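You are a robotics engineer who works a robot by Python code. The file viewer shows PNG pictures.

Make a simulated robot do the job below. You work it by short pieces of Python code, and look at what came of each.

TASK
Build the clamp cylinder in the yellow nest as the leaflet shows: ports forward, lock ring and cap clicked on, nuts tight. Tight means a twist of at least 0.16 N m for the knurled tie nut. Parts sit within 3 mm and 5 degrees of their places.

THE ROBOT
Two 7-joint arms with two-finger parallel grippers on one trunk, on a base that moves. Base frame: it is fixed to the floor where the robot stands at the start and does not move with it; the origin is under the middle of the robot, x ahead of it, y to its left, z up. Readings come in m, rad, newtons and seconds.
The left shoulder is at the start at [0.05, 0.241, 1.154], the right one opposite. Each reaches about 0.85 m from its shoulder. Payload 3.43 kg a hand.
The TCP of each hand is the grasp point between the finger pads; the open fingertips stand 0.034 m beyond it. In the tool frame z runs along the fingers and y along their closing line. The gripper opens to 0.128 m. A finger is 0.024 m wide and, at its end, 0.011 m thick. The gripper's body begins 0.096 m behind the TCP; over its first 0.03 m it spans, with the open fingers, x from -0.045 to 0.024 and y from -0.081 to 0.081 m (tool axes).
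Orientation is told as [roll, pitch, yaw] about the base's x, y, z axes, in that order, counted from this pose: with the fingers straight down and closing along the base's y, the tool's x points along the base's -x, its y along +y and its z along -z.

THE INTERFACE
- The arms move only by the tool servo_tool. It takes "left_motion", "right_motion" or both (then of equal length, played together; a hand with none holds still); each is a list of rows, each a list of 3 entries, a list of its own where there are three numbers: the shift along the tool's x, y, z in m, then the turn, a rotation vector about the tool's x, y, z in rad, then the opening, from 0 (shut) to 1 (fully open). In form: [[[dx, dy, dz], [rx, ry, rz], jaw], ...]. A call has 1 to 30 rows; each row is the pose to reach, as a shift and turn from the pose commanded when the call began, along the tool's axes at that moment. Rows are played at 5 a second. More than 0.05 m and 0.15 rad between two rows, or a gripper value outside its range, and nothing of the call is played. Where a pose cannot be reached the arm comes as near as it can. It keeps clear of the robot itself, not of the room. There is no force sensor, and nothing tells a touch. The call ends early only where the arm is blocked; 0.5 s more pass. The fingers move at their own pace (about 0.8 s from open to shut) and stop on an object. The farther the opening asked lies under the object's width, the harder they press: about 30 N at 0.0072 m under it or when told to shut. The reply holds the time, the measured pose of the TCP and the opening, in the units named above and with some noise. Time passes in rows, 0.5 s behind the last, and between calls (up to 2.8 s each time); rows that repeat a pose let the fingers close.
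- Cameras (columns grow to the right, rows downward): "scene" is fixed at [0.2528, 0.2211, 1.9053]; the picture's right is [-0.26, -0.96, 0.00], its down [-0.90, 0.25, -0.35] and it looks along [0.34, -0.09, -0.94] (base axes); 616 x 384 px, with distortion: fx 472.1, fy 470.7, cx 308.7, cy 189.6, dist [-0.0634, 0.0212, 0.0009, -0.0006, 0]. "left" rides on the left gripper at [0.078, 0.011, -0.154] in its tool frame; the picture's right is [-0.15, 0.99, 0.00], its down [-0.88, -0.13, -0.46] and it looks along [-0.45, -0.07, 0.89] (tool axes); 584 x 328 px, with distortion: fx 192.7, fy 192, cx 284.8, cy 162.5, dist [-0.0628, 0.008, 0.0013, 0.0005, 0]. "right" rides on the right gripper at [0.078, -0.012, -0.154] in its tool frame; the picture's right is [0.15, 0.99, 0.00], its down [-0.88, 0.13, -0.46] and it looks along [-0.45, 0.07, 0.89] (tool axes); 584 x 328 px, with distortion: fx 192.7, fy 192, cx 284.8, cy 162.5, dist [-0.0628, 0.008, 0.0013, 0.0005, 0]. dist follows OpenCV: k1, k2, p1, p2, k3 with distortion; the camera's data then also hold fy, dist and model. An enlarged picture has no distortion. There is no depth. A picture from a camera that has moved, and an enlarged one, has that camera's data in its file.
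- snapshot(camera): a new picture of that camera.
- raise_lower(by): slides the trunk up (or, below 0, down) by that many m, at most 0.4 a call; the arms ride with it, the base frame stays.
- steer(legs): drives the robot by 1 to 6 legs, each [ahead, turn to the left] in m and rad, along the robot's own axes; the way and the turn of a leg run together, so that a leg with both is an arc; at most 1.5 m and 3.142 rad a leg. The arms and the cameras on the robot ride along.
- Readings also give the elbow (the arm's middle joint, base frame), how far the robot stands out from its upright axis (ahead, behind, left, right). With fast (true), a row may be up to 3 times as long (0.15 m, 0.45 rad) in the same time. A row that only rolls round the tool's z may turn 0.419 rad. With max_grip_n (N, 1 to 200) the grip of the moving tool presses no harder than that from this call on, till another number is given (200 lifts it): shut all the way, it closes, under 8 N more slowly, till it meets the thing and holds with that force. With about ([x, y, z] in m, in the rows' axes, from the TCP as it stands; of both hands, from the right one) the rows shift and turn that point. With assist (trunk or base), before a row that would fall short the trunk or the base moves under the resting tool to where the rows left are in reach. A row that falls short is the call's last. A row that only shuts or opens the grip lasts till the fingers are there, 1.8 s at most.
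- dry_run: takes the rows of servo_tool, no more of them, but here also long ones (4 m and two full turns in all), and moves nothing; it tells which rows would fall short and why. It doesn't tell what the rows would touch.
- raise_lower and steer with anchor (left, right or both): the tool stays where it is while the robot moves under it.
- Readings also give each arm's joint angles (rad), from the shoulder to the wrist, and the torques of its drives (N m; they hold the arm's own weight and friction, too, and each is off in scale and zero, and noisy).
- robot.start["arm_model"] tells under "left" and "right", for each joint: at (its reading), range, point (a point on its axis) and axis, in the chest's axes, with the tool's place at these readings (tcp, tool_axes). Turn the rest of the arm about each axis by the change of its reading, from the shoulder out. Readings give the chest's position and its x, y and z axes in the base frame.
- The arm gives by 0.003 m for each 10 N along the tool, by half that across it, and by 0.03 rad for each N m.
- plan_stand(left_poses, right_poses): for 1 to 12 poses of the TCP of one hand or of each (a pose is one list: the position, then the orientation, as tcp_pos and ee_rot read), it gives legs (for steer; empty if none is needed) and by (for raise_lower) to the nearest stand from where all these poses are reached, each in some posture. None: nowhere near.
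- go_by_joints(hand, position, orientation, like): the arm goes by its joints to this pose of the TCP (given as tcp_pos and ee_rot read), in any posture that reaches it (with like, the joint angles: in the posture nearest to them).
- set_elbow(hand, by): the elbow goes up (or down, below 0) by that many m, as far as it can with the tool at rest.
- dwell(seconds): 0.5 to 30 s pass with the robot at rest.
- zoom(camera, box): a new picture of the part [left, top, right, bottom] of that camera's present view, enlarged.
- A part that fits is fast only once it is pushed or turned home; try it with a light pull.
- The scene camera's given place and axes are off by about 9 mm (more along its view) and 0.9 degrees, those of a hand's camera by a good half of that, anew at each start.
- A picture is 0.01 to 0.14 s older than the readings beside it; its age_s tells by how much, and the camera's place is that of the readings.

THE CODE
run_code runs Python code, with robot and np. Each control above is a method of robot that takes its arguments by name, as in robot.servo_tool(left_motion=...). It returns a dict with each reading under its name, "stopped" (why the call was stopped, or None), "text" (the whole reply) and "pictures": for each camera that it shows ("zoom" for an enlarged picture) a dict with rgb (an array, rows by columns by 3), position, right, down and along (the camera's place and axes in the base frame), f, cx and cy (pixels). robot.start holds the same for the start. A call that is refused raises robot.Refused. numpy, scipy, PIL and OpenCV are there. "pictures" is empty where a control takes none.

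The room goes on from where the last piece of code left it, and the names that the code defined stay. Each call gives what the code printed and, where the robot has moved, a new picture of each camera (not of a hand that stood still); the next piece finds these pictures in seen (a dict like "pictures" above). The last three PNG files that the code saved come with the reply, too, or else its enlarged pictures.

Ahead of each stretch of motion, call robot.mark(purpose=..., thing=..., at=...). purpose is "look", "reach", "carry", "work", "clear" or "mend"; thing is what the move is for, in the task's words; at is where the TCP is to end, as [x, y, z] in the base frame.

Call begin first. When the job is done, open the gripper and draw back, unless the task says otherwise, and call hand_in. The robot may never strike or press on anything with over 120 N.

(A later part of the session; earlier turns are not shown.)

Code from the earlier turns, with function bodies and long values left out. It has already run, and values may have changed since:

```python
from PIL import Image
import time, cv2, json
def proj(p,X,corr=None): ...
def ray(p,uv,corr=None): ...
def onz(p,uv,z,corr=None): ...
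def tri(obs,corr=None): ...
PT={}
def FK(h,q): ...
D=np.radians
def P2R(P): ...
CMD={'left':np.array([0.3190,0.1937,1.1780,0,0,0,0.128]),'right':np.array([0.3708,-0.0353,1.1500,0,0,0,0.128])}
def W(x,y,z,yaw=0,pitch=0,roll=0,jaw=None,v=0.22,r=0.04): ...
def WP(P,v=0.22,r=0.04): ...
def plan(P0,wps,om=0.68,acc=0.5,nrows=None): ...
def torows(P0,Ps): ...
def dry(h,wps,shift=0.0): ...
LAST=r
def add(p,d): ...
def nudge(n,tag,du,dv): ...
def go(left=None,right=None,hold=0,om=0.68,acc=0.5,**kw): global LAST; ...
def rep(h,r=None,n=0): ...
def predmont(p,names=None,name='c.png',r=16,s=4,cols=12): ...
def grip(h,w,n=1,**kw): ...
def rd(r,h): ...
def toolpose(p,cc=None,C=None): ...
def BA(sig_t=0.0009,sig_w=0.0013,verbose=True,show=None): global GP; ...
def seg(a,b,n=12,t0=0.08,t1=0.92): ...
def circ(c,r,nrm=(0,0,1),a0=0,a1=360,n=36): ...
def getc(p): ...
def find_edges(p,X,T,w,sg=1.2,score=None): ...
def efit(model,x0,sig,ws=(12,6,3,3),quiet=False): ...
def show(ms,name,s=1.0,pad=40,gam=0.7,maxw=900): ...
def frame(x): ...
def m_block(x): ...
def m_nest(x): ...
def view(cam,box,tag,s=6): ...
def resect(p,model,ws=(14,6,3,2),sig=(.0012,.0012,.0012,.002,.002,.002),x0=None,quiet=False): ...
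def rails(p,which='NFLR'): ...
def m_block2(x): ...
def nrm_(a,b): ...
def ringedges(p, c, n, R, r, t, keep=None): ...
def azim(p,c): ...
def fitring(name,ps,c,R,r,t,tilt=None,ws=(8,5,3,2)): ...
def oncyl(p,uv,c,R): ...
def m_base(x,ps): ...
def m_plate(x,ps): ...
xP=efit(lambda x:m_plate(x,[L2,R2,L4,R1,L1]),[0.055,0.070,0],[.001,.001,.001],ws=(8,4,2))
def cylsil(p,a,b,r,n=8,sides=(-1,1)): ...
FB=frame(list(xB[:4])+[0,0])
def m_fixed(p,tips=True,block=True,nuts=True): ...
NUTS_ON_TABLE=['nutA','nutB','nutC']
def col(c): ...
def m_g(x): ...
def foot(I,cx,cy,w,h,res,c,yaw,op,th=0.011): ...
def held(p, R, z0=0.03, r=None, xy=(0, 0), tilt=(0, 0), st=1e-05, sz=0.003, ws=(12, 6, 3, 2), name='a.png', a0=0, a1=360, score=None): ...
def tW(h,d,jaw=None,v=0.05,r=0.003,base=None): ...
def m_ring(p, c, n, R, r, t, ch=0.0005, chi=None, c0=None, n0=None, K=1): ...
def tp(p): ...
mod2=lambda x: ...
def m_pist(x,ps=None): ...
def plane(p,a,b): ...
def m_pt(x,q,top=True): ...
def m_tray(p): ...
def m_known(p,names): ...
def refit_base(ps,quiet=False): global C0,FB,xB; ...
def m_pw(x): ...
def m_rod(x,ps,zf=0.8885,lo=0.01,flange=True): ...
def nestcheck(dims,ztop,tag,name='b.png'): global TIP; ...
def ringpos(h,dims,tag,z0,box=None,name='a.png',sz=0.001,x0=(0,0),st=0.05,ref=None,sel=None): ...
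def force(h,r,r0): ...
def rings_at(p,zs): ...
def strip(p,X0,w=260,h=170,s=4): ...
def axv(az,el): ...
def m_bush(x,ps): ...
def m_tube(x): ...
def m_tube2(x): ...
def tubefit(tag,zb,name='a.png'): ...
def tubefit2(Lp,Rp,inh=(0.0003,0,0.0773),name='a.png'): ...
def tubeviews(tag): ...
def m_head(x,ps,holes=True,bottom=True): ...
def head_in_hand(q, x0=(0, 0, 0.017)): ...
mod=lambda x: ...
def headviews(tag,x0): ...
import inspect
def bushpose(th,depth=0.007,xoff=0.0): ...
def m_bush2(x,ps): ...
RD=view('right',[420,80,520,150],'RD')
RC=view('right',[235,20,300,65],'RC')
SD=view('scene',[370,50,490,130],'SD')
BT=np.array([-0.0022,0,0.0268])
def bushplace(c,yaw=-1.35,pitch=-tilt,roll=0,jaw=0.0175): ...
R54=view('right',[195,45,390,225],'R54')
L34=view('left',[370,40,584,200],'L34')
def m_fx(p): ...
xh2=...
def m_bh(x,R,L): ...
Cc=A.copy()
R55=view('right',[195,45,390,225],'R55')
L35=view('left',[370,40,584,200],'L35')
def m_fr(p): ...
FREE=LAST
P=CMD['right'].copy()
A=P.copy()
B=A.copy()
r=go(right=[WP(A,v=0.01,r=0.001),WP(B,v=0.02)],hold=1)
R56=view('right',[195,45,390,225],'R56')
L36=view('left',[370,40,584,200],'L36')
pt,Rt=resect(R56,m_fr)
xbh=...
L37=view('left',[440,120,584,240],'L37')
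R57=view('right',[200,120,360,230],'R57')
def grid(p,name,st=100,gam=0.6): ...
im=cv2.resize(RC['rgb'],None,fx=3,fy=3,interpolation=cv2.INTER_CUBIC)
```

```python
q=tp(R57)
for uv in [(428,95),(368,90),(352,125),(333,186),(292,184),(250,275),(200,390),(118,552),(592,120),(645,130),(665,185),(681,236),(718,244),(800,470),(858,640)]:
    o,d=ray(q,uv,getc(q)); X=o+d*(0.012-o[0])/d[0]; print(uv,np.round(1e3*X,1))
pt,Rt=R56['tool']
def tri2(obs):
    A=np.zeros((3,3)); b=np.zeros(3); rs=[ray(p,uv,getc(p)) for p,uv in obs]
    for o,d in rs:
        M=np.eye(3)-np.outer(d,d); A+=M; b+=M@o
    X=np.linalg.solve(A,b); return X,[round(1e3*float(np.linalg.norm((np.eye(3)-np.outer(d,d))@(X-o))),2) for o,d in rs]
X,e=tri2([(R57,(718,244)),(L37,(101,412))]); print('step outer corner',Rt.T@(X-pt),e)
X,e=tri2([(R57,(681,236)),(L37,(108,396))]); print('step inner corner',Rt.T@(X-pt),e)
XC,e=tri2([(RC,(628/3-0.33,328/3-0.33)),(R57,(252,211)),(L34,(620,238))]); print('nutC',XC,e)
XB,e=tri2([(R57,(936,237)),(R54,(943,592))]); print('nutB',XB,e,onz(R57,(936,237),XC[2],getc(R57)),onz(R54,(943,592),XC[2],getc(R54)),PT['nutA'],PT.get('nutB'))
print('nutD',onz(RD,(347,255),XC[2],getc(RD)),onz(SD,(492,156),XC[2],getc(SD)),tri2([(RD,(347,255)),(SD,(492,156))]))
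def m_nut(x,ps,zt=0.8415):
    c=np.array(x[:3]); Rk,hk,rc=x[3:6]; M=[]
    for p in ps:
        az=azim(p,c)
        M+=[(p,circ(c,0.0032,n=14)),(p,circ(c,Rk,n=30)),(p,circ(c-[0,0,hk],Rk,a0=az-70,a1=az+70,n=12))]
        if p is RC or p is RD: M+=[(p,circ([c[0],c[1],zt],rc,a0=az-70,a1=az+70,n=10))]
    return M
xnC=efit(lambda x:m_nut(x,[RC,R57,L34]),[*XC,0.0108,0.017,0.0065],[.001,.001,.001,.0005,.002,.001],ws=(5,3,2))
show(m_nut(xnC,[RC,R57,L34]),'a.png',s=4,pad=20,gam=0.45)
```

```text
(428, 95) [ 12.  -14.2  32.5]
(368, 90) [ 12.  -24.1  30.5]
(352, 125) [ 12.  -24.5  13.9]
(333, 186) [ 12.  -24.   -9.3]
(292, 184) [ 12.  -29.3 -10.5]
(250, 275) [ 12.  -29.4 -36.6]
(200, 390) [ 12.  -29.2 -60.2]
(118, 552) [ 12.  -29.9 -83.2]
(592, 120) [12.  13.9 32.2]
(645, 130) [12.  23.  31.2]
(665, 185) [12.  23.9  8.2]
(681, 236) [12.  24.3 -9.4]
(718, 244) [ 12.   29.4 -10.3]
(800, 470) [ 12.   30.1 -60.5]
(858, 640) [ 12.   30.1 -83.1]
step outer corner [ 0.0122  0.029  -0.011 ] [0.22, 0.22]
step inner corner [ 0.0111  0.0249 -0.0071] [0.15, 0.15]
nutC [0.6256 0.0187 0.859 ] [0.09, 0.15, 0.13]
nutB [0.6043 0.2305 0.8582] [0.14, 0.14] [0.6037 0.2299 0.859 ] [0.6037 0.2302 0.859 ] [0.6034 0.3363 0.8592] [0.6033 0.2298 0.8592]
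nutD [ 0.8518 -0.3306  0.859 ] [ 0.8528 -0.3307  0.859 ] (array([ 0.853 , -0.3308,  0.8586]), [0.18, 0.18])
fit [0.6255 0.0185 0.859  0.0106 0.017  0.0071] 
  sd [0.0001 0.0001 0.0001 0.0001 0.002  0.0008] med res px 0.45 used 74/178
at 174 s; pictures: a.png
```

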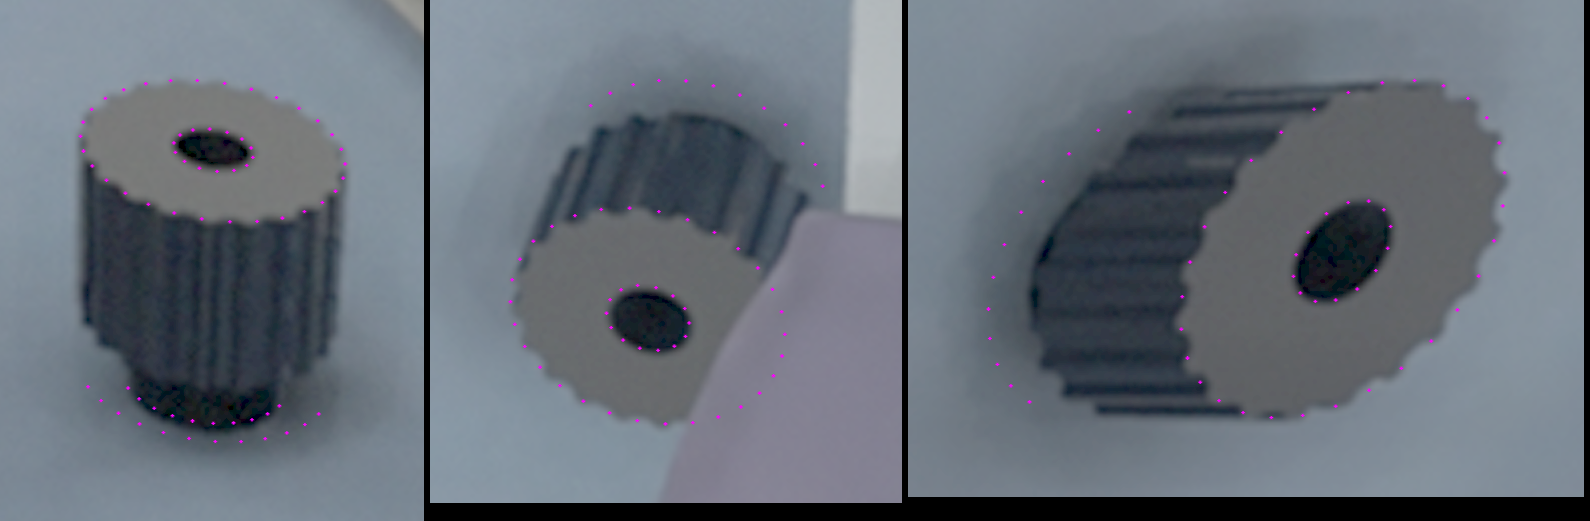

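```python
PT['nutC']=np.array([0.6255,0.0186,0.859]); PT['nutB']=np.array([0.6035,0.2299,0.859]); PT['nutD']=np.array([0.8526,-0.3307,0.859])
print(NUTS_ON_TABLE)
robot.mark(purpose='clear',thing='brass bush',at=[0.505,0.09,1.07])
grip('right',0.036)
P=CMD['right'].copy()
robot.mark(purpose='reach',thing='knurled tie nut',at=[0.6255,0.0186,0.886])
wp=[W(P[0],P[1],1.03,-1.35,-13.2,v=0.1,r=0.005),W(P[0]+0.003,P[1],1.085,-1.35,-10,v=0.2,r=0.018),W(0.6255,0.0186,1.05,16,-1,r=0.05),W(0.6255,0.0186,0.93,20,0,v=0.2,r=0.01),W(0.6255,0.0186,0.905,20,0,v=0.06)]
Ps=plan(CMD['right'],wp); print(np.round([p[:3]+P2R(p)@[0,0,0.034] for p in Ps],3))
r=go(right=Ps,hold=1)
R58=view('right',[195,45,390,225],'R58'); L38=view('left',[370,40,570,185],'L38')
Image.fromarray(R58['rgb']).save('a.png'); Image.fromarray(L38['rgb']).save('b.png')
```

```text
['nutA', 'nutB', 'nutC']
t=174.3 rows=1 right cmd [0.5051 0.0899 1.0087] [ -1.4 -13.2   0. ] err mm [ 0.5 -0.1 -0.5] mrad [ 3.  0. -1.] open 0.0365 
   q [1.976, -0.045, -1.644, 1.721, -1.408, 1.468, -1.367] tau [12.69, 2.85, 6.13, -1.71, -0.15, 0.1, -0.01] chest [0.1433, 0.0001, 1.1535]
[[0.513 0.09  0.984]
 [0.513 0.09  1.005]
 [0.514 0.089 1.04 ]
 [0.543 0.072 1.042]
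 [0.575 0.051 1.032]
 [0.606 0.032 1.018]
 [0.624 0.02  0.987]
 [0.626 0.019 0.951]
 [0.626 0.019 0.914]
 [0.626 0.019 0.89 ]
 [0.626 0.019 0.878]
 [0.626 0.019 0.871]]
t=177.1 rows=13 right cmd [0.6255 0.0186 0.905 ] [20.  0.  0.] err mm [-0.3 -2.1 -1.5] mrad [-3.  1. -3.] open 0.0365 
   q [1.644, 0.11, -1.719, 1.34, -1.468, 1.454, -2.269] tau [15.95, 0.56, 6.0, -0.48, 0.05, -0.04, -0.06] chest [0.1429, -0.0005, 1.1548]
at 177 s; pictures: scene, right, a.png, b.png
```

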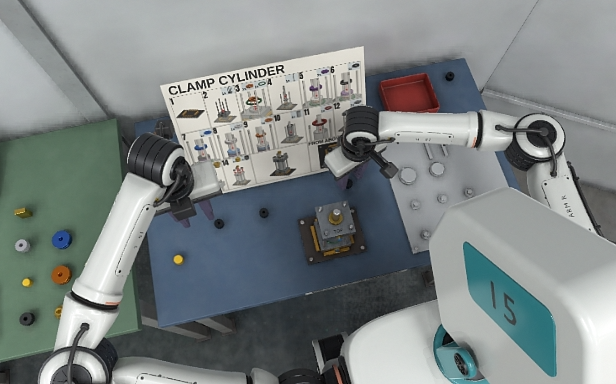

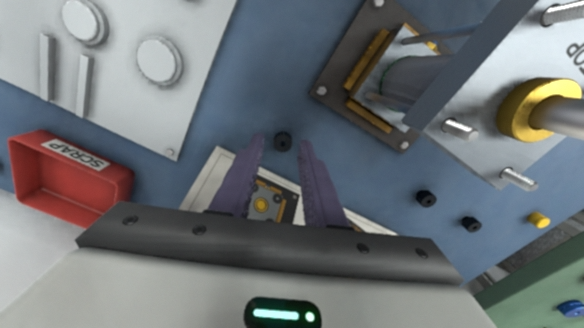

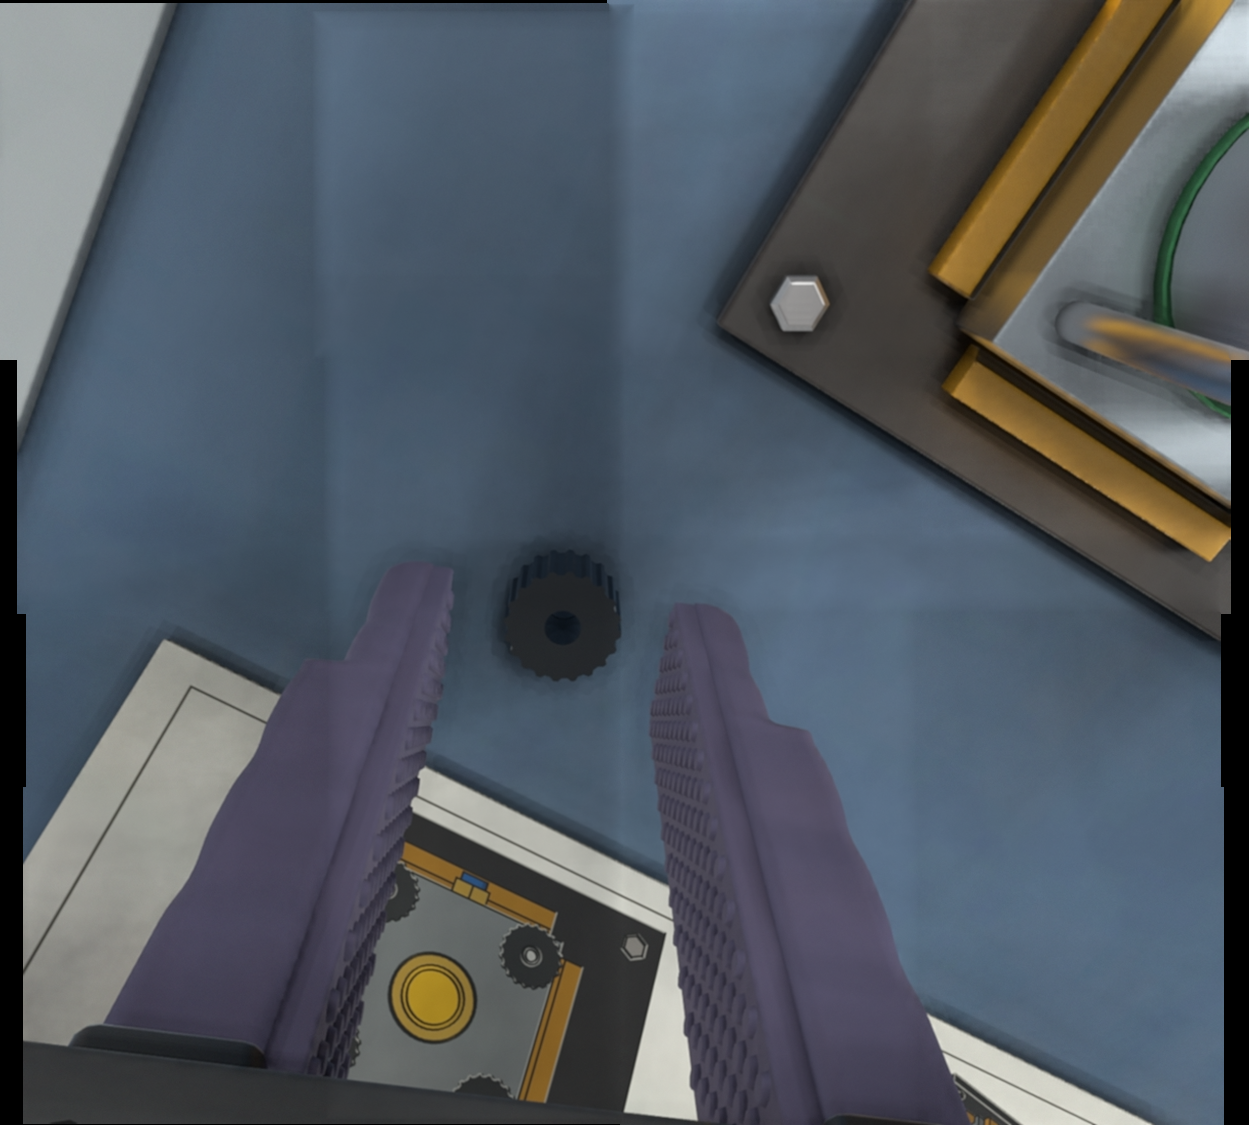

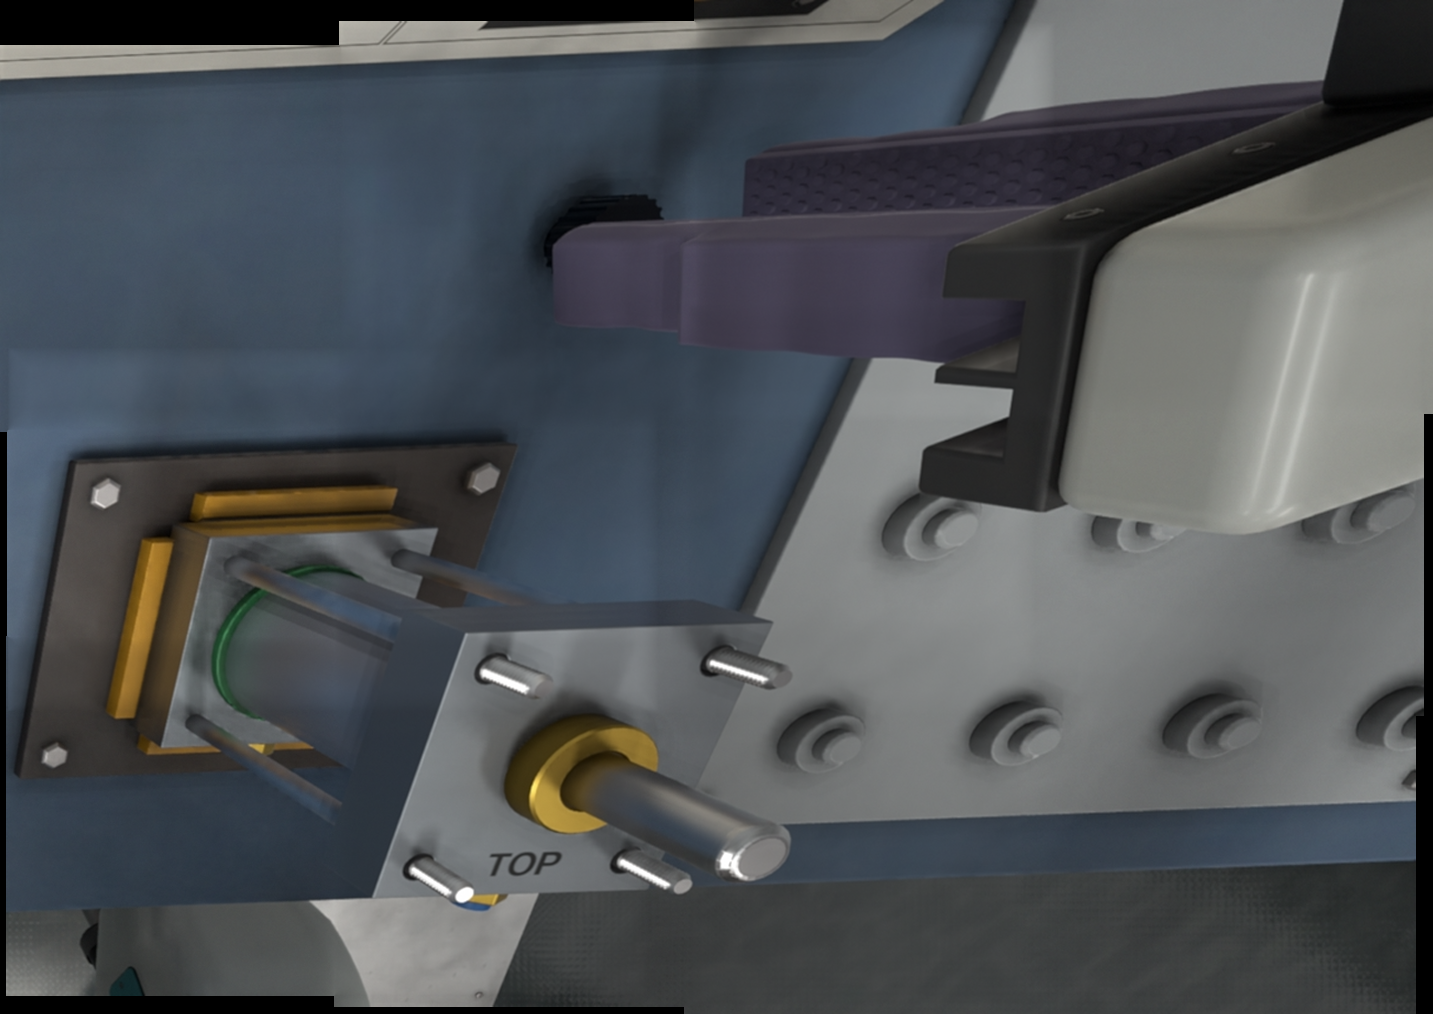

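```python
R58b=view('right',[310,0,584,210],'R58b',s=5)
pt,Rt=resect(R58,lambda p:rails(p)+m_plate(xP,[p])+[(p,circ(PT['nutC'],0.0032,n=16)),(p,circ(PT['nutC'],0.0106,n=30))]+m_tray(p)[1:2]); R58b['corr']=R58['corr']
resect(L38,m_fx)
print('nut in tool',Rt.T@(PT['nutC']-pt))
def m_bs(x,ps):
    c=np.array(x[:3]); M=[]
    for p in ps:
        az=azim(p,c); M+=[(p,circ(c-[0,0,0.0003],0.0136,a0=az+110,a1=az+250,n=18)),(p,circ(c-[0,0,0.0087],0.0137,a0=az-65,a1=az+65,n=16))]
    return M
xbs=efit(lambda x:m_bs(x,[R58b,L38]),[0.5138,0.0893,0.9813],[.001]*3,ws=(8,4,2))
xh3=efit(lambda x:m_head(x,[R58b,L38]),xh2,[.001,.001,.001,.01,.01,.01,.0003,.0001,.0001],ws=(8,4,2))
show(m_bs(xbs,[R58b,L38]),'a.png',s=2.5,pad=120,maxw=800)
Image.fromarray(R58b['rgb']).save('b.png')
```

```text
R58 true-cmd mm [ 0.05 -1.28 -0.36] mrad [-1.7  0.9 -3.5] true-read [0.4 0.8 1.1]
L38 true-cmd mm [-0.56  1.06  0.57] mrad [-0.6 -1.5 -3.7] true-read [-1.6  0.6  1.1]
nut in tool [-0.0005  0.0013  0.0456]
fit [0.5139 0.0893 0.9815] 
  sd [0.0001 0.0001 0.0001] med res px 0.18 used 28/68
fit [ 0.5135  0.0895  0.9723 -0.0279 -0.001  -0.001   0.0197  0.0037  0.0104] 
  sd [0.     0.     0.     0.0015 0.0011 0.0017 0.0001 0.     0.0001] med res px 0.23 used 130/286
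at 177 s; pictures: a.png, b.png
```

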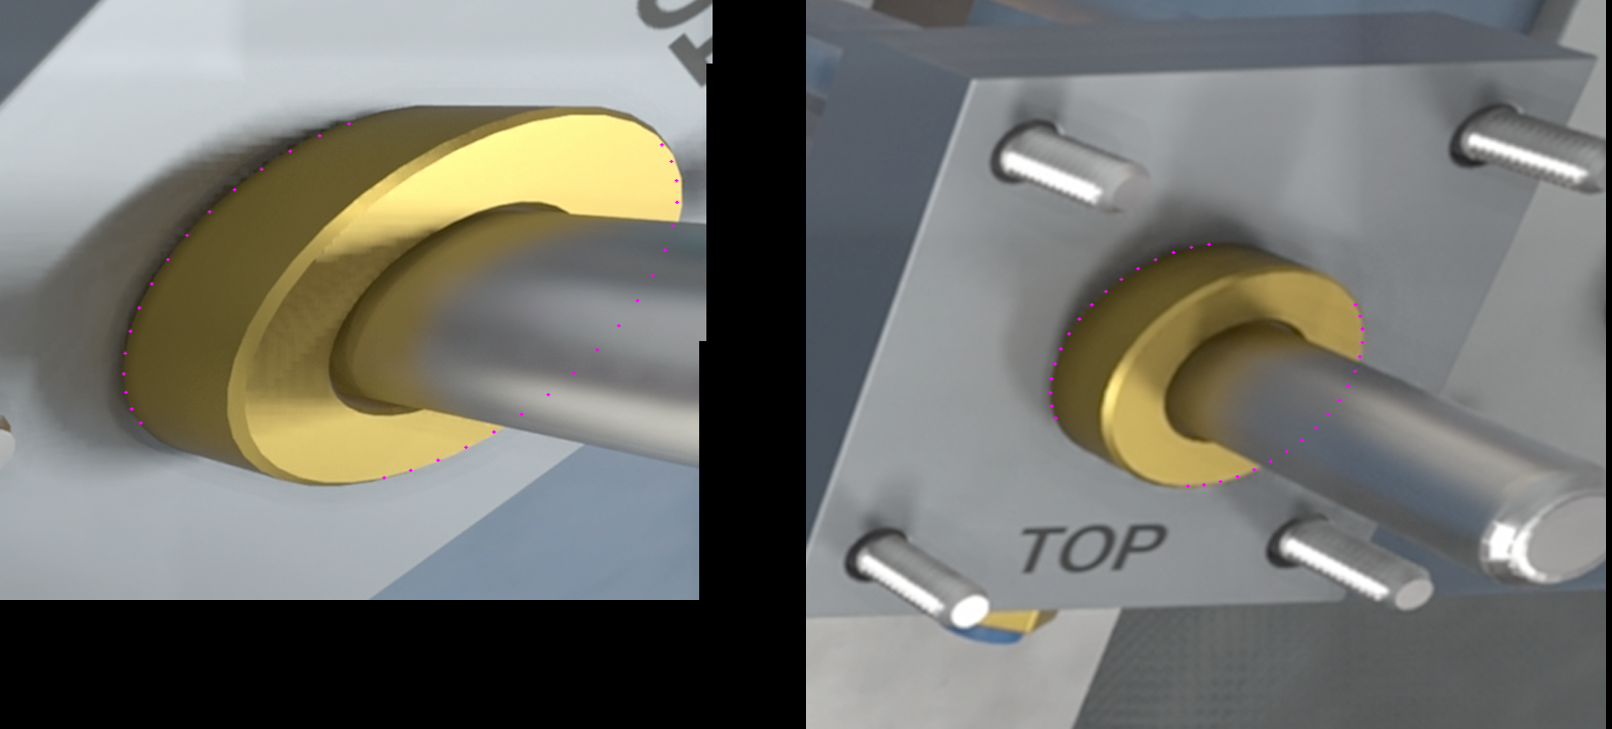

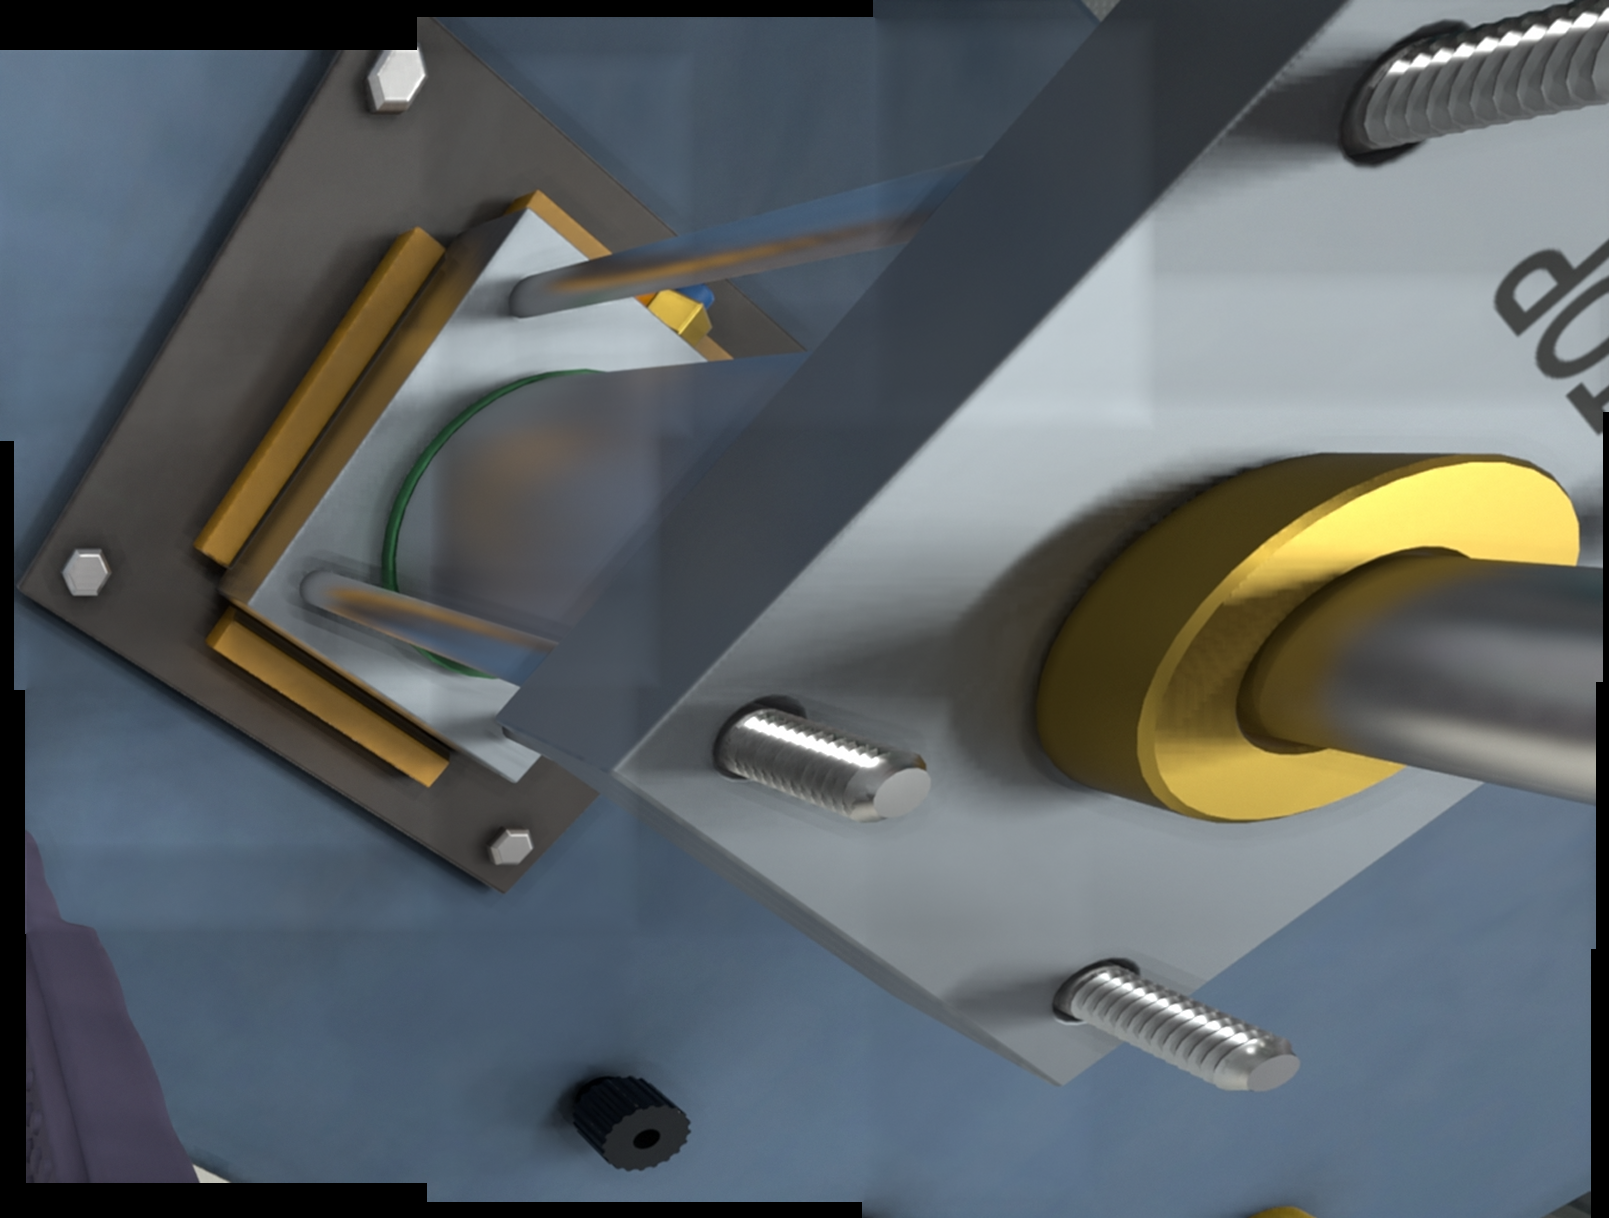

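```python
r=go(right=[tW('right',[-0.0004,0.0009,0.0184],v=0.04)])
grip('right',0.0115)
NUTS_ON_TABLE.remove('nutC')
ST={k:FB(sx*0.026,sy*0.026,0.119) for k,(sx,sy) in dict(FR=(1,-1),FL=(1,1),NR=(-1,-1),NL=(-1,1)).items()}; print(ST)
s=ST['FR']; zh=s[2]+0.003+0.018+0.027
wp=[W(0.6255,0.0186,0.99,25,r=0.04),W(0.58,0.04,1.055,45,r=0.03),W(s[0],s[1],zh+0.012,70,v=0.15,r=0.008),W(s[0],s[1],zh,72,v=0.04)]
Ps=plan(CMD['right'],wp); print(np.round(Ps[:,:4],3))
test=np.vstack([Ps[::2],Ps[-1:]]+[[[s[0],s[1],1.018,D(y),0,0,0.0115]] for y in(72,0,-90,-180,-250)])
print(robot.dry_run(right_motion=torows(CMD['right'],test))['text'])
```

```text
t=178.0 rows=3 right cmd [0.6256 0.0196 0.8866] [20.  0.  0.] err mm [-1.1 -0.6  1.2] mrad [ 2.  2. -6.] open 0.0365 
   q [1.616, 0.098, -1.735, 1.328, -1.489, 1.428, -2.267] tau [16.55, 0.72, 6.61, -0.19, 0.06, -0.06, -0.02] chest [0.1429, -0.0005, 1.1548]
t=178.8 rows=1 right cmd [0.6256 0.0196 0.8866] [20.  0.  0.] err mm [-1.1 -0.7  1.2] mrad [ 2.  2. -6.] open 0.0194 
   q [1.616, 0.099, -1.735, 1.328, -1.489, 1.428, -2.267] tau [16.07, 0.01, 6.03, 0.01, 0.08, 0.01, -0.04] chest [0.1429, -0.0005, 1.1548]
{'FR': array([0.5391, 0.0624, 0.9869]), 'FL': array([0.5403, 0.1144, 0.9869]), 'NR': array([0.4871, 0.0637, 0.9869]), 'NL': array([0.4883, 0.1157, 0.9869])}
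[[0.626 0.019 0.896 0.357]
 [0.626 0.019 0.923 0.38 ]
 [0.625 0.019 0.965 0.42 ]
 [0.614 0.024 1.004 0.526]
 [0.597 0.032 1.031 0.656]
 [0.581 0.04  1.047 0.787]
 [0.568 0.047 1.051 0.917]
 [0.555 0.053 1.05  1.048]
 [0.544 0.06  1.048 1.17 ]
 [0.539 0.062 1.041 1.237]
 [0.539 0.062 1.035 1.257]]
every row is in reach
at 179 s; pictures: scene, right
```

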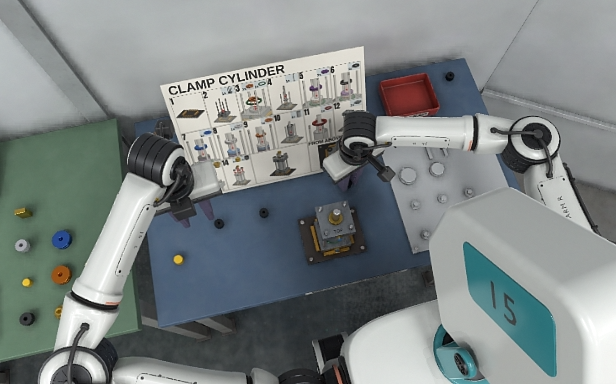

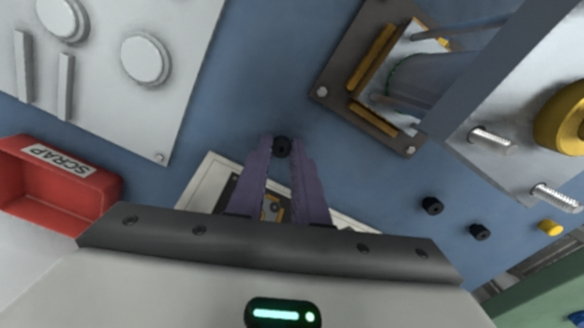

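```python
r=go(right=Ps,hold=1)
R59=view('right',[195,45,390,225],'R59'); L39=view('left',[370,40,570,185],'L39')
Image.fromarray(R59['rgb']).save('a.png'); Image.fromarray(L39['rgb']).save('b.png')
```

```text
t=181.5 rows=12 right cmd [0.5391 0.0624 1.0349] [72.  0.  0.] err mm [ 0.3 -0.8 -0.9] mrad [ 2.  6. -1.] open 0.0193 
   q [1.833, 0.038, -1.494, 1.494, -1.311, 1.672, -2.92] tau [14.5, 2.26, 5.88, -0.88, 0.06, -0.05, 0.01] chest [0.144, 0.0011, 1.1535]
at 182 s; pictures: scene, right, a.png, b.png
```

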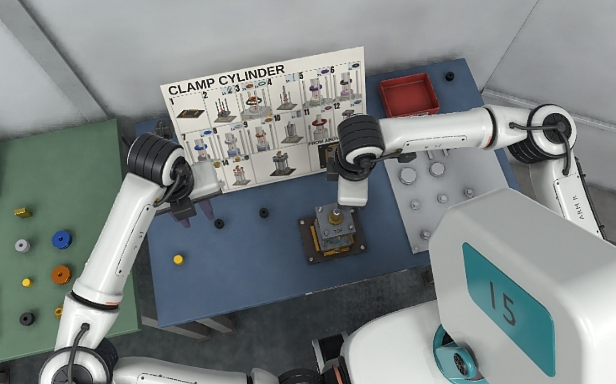

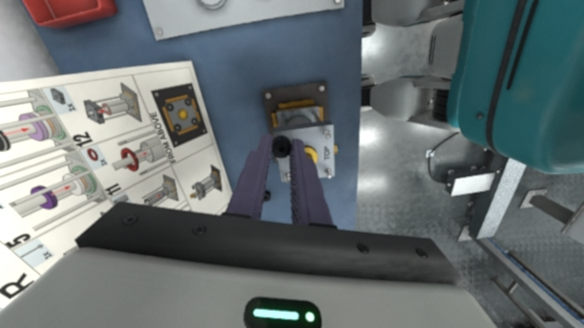

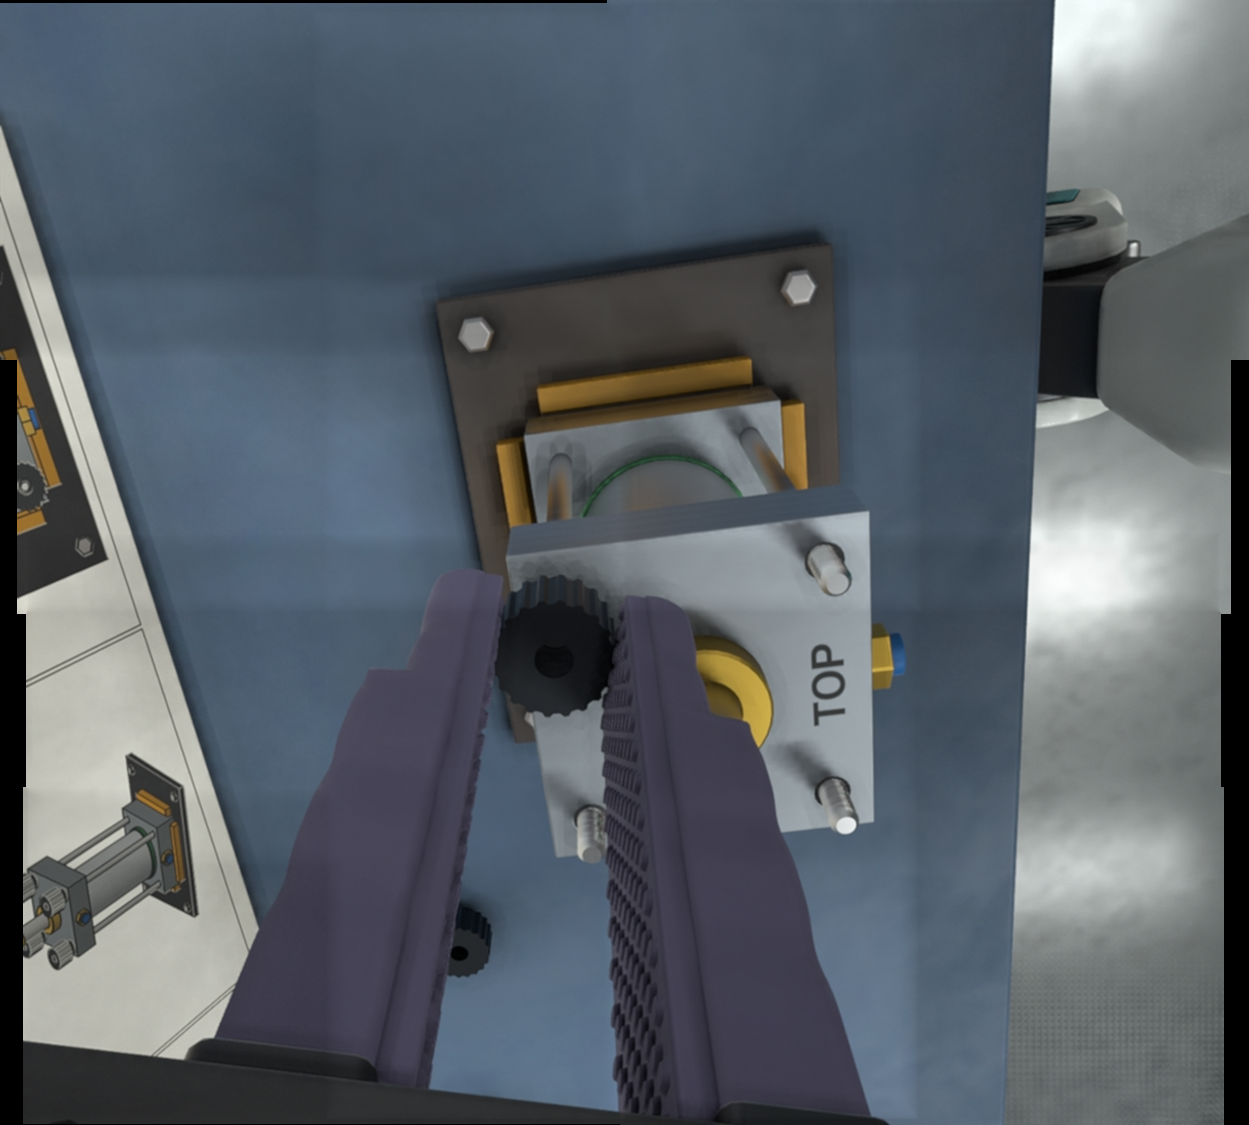

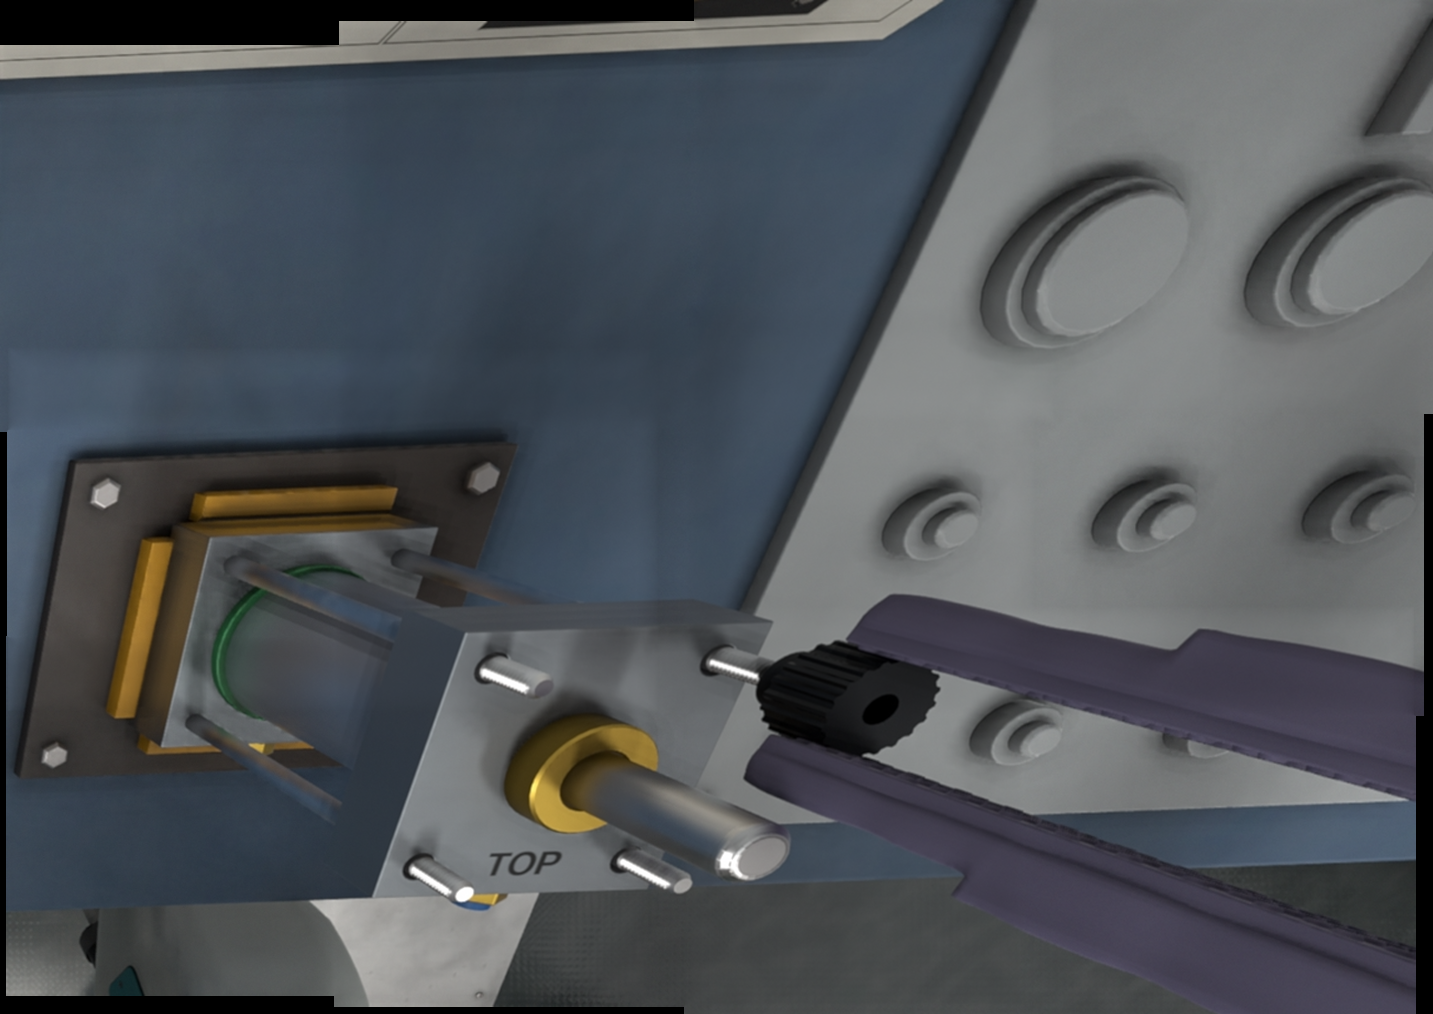

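```python
XH=xh3.copy()
def m_asm(p,tips=()):
    M=rails(p)+m_plate(xP,[p])+m_head(XH,[p],holes=False,bottom=False)
    for k in tips: M.append((p,circ(ST[k],0.00195,n=12)))
    return M
pt,Rt=resect(R59,lambda p:m_asm(p,('NR','NL'))); resect(L39,lambda p:m_asm(p,('NR','NL','FL')))
def m_n2(x,ps,c0):
    c=np.array(x[:3]); n=nrm_(x[3],x[4]); M=[]
    for p in ps:
        az=azim(p,c0)
        M+=[(p,circ(c,0.0031,n,n=16)),(p,circ(c,0.0106,n,az+120,az+240,n=14)),(p,circ(c-n*0.013,0.0106,n,az-55,az+55,n=14))]
    return M
c0=pt+Rt@[0,0,0.027]
xn1=efit(lambda x:m_n2(x,[R59,L39],c0),[*c0,0,0],[.001,.001,.001,.02,.02],ws=(8,5,3,2)); print('in tool',Rt.T@(xn1[:3]-pt),'off stud mm',1e3*(xn1[:3]-ST['FR']),np.degrees(xn1[3:]))
show(m_n2(xn1,[R59,L39],c0),'a.png',s=4,pad=30,gam=0.45)
show(m_asm(R59,('NR','NL')),'b.png',s=1.6)
```

```text
R59 true-cmd mm [ 0.18  0.09 -0.57] mrad [1.6 4.2 0.8] true-read [-0.1  0.9  0.3]
L39 true-cmd mm [-0.43  1.05  0.72] mrad [-0.5 -1.1 -4.1] true-read [-1.4  0.7  1.2]
fit [ 0.5392  0.0622  1.0067 -0.0021 -0.0024] 
  sd [0.0001 0.0001 0.0001 0.0114 0.0155] med res px 0.31 used 46/88
in tool [ 0.0003 -0.0001  0.0276] off stud mm [ 0.0742 -0.2285 19.8322] [-0.1206 -0.1393]
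at 182 s; pictures: a.png, b.png
```

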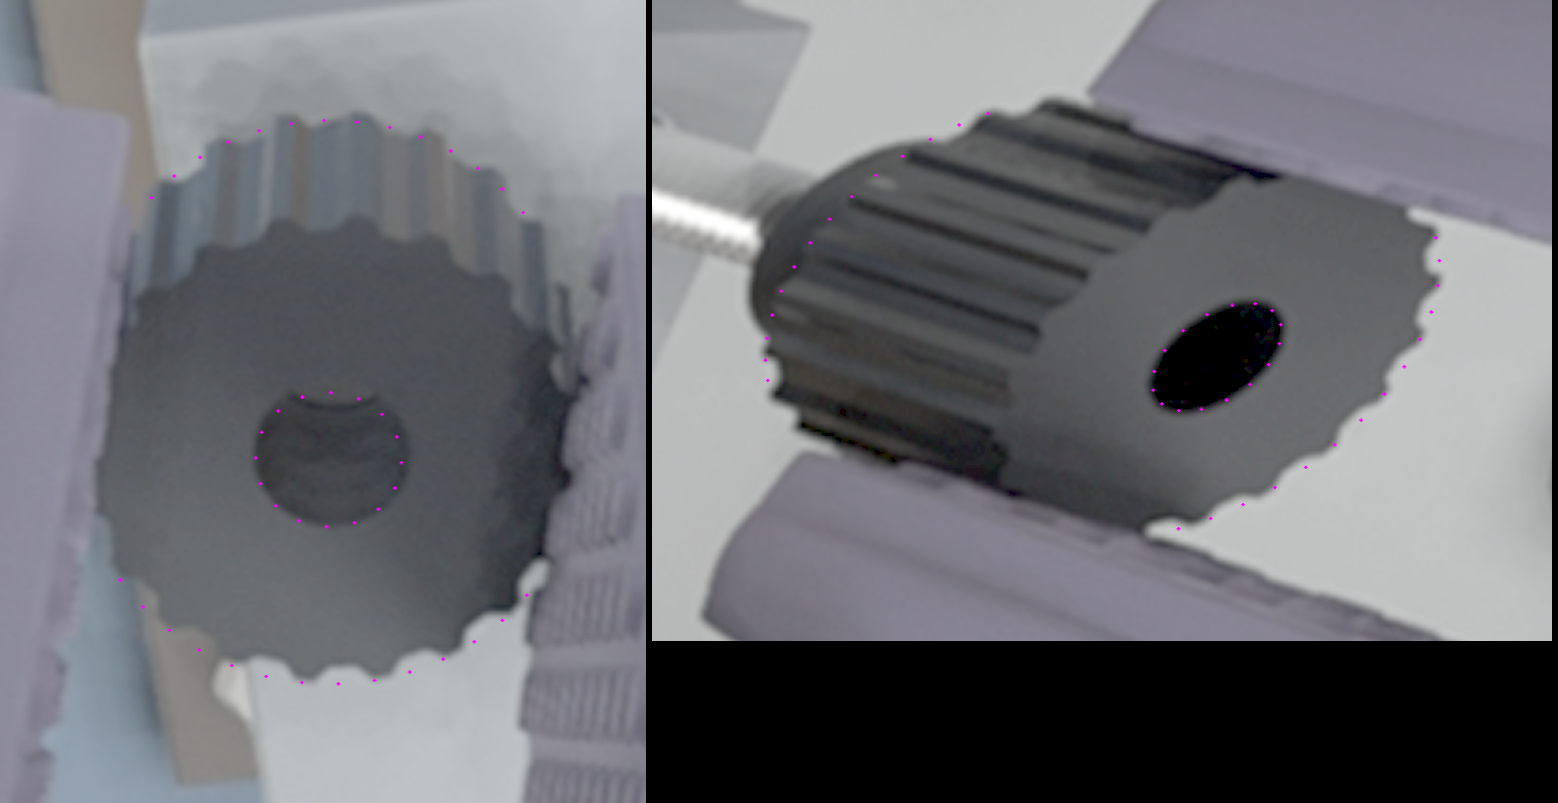

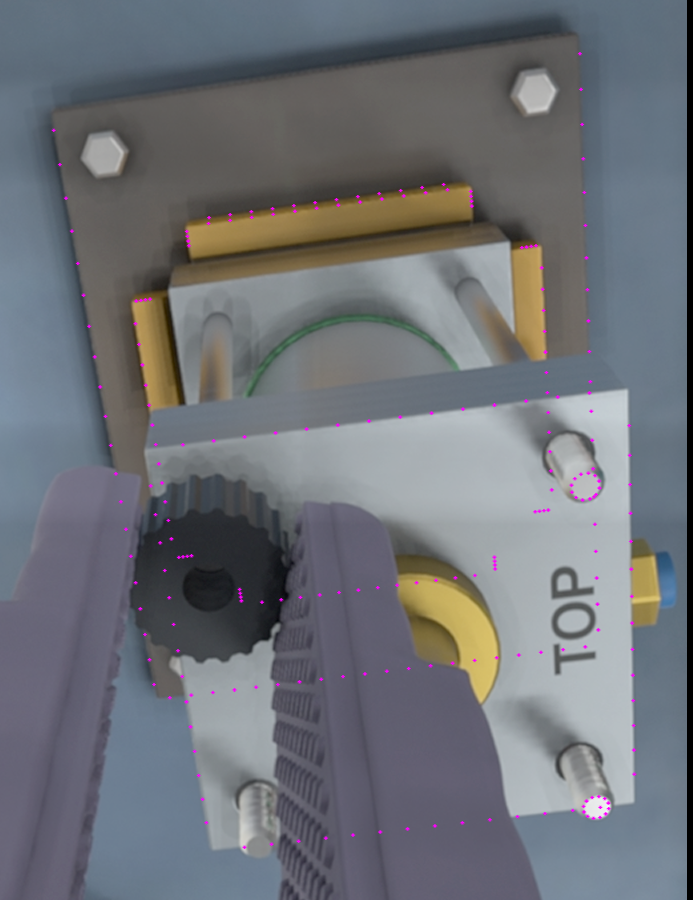

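```python
FREE=LAST; P0=CMD['right'].copy()
for dz in (0.006,0.0105,0.0145):
    P=P0.copy(); P[2]-=dz; P[1]+=0.0001
    r=go(right=[WP(P,v=0.015)]); f=force('right',r,FREE); e=r['right_tcp_pos'][2]-P[2]; print(dz,f,e)
    if f[2]<-3.5 or f[2]>3.5 or e>0.0008: break
def nutviews(tag,h='right',key='FR',tips=('NR','NL'),otips=('NR','NL','FL'),zt=0.0276,name='a.png'):
    o='left' if h=='right' else 'right'
    A=view(h,[195,45,390,225] if h=='right' else [185,45,380,225],'A'+tag); B=view(o,OBOX[o],'B'+tag)
    pt,Rt=resect(A,lambda p:m_asm(p,tips)); resect(B,lambda p:m_asm(p,otips),quiet=True)
    c0=pt+Rt@[0,0,zt]
    x=efit(lambda x:m_n2(x,[A,B],c0),[*c0,0,0],[.001,.001,.001,.02,.02],ws=(10,6,3,2),quiet=True); print('nut top %.4f'%x[2],'in tool',np.round(1e3*Rt.T@(x[:3]-pt),2),'off stud mm',np.round(1e3*(x[:3]-ST[key]),2),'tilt',np.round(np.degrees(x[3:]),1))
    if name: show(m_n2(x,[A,B],c0),name,s=3,pad=70,gam=0.45,maxw=800)
    return A,B,x
OBOX={'left':[370,40,570,185]}
R60,L40,xn1=nutviews('60')
```

```text
t=182.5 rows=3 right cmd [0.5391 0.0625 1.0289] [72.  0.  0.] err mm [0.3 1.2 0.6] mrad [ 2.  6. -3.] open 0.0193 
   q [1.826, 0.038, -1.501, 1.496, -1.318, 1.665, -2.918] tau [14.26, 1.0, 6.41, -1.05, 0.14, 0.01, -0.08] chest [0.1441, 0.0011, 1.1535]
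0.006 [-0.7603  2.1593 -0.1994] 0.0005832347467817911
t=183.2 rows=2 right cmd [0.5391 0.0625 1.0244] [72.  0.  0.] err mm [ 0.3 -1.1  2.2] mrad [ 2.  6. -1.] open 0.0193 
   q [1.82, 0.038, -1.504, 1.501, -1.323, 1.66, -2.915] tau [14.24, 2.0, 6.12, -1.28, 0.11, -0.1, -0.02] chest [0.1442, 0.0011, 1.1535]
0.0105 [ 0.4335  1.0646 -0.3508] 0.002183234746781615
A60 true-cmd mm [0.03 0.92 1.41] mrad [ 1.3  4.8 -0.2] true-read [-0.3  2.1 -0.8]
nut top 0.9981 in tool [ 0.34 -0.15 27.77] off stud mm [-0.07  0.68 11.13] tilt [-0.2  0.2]
at 183 s; pictures: scene, right, a.png
```

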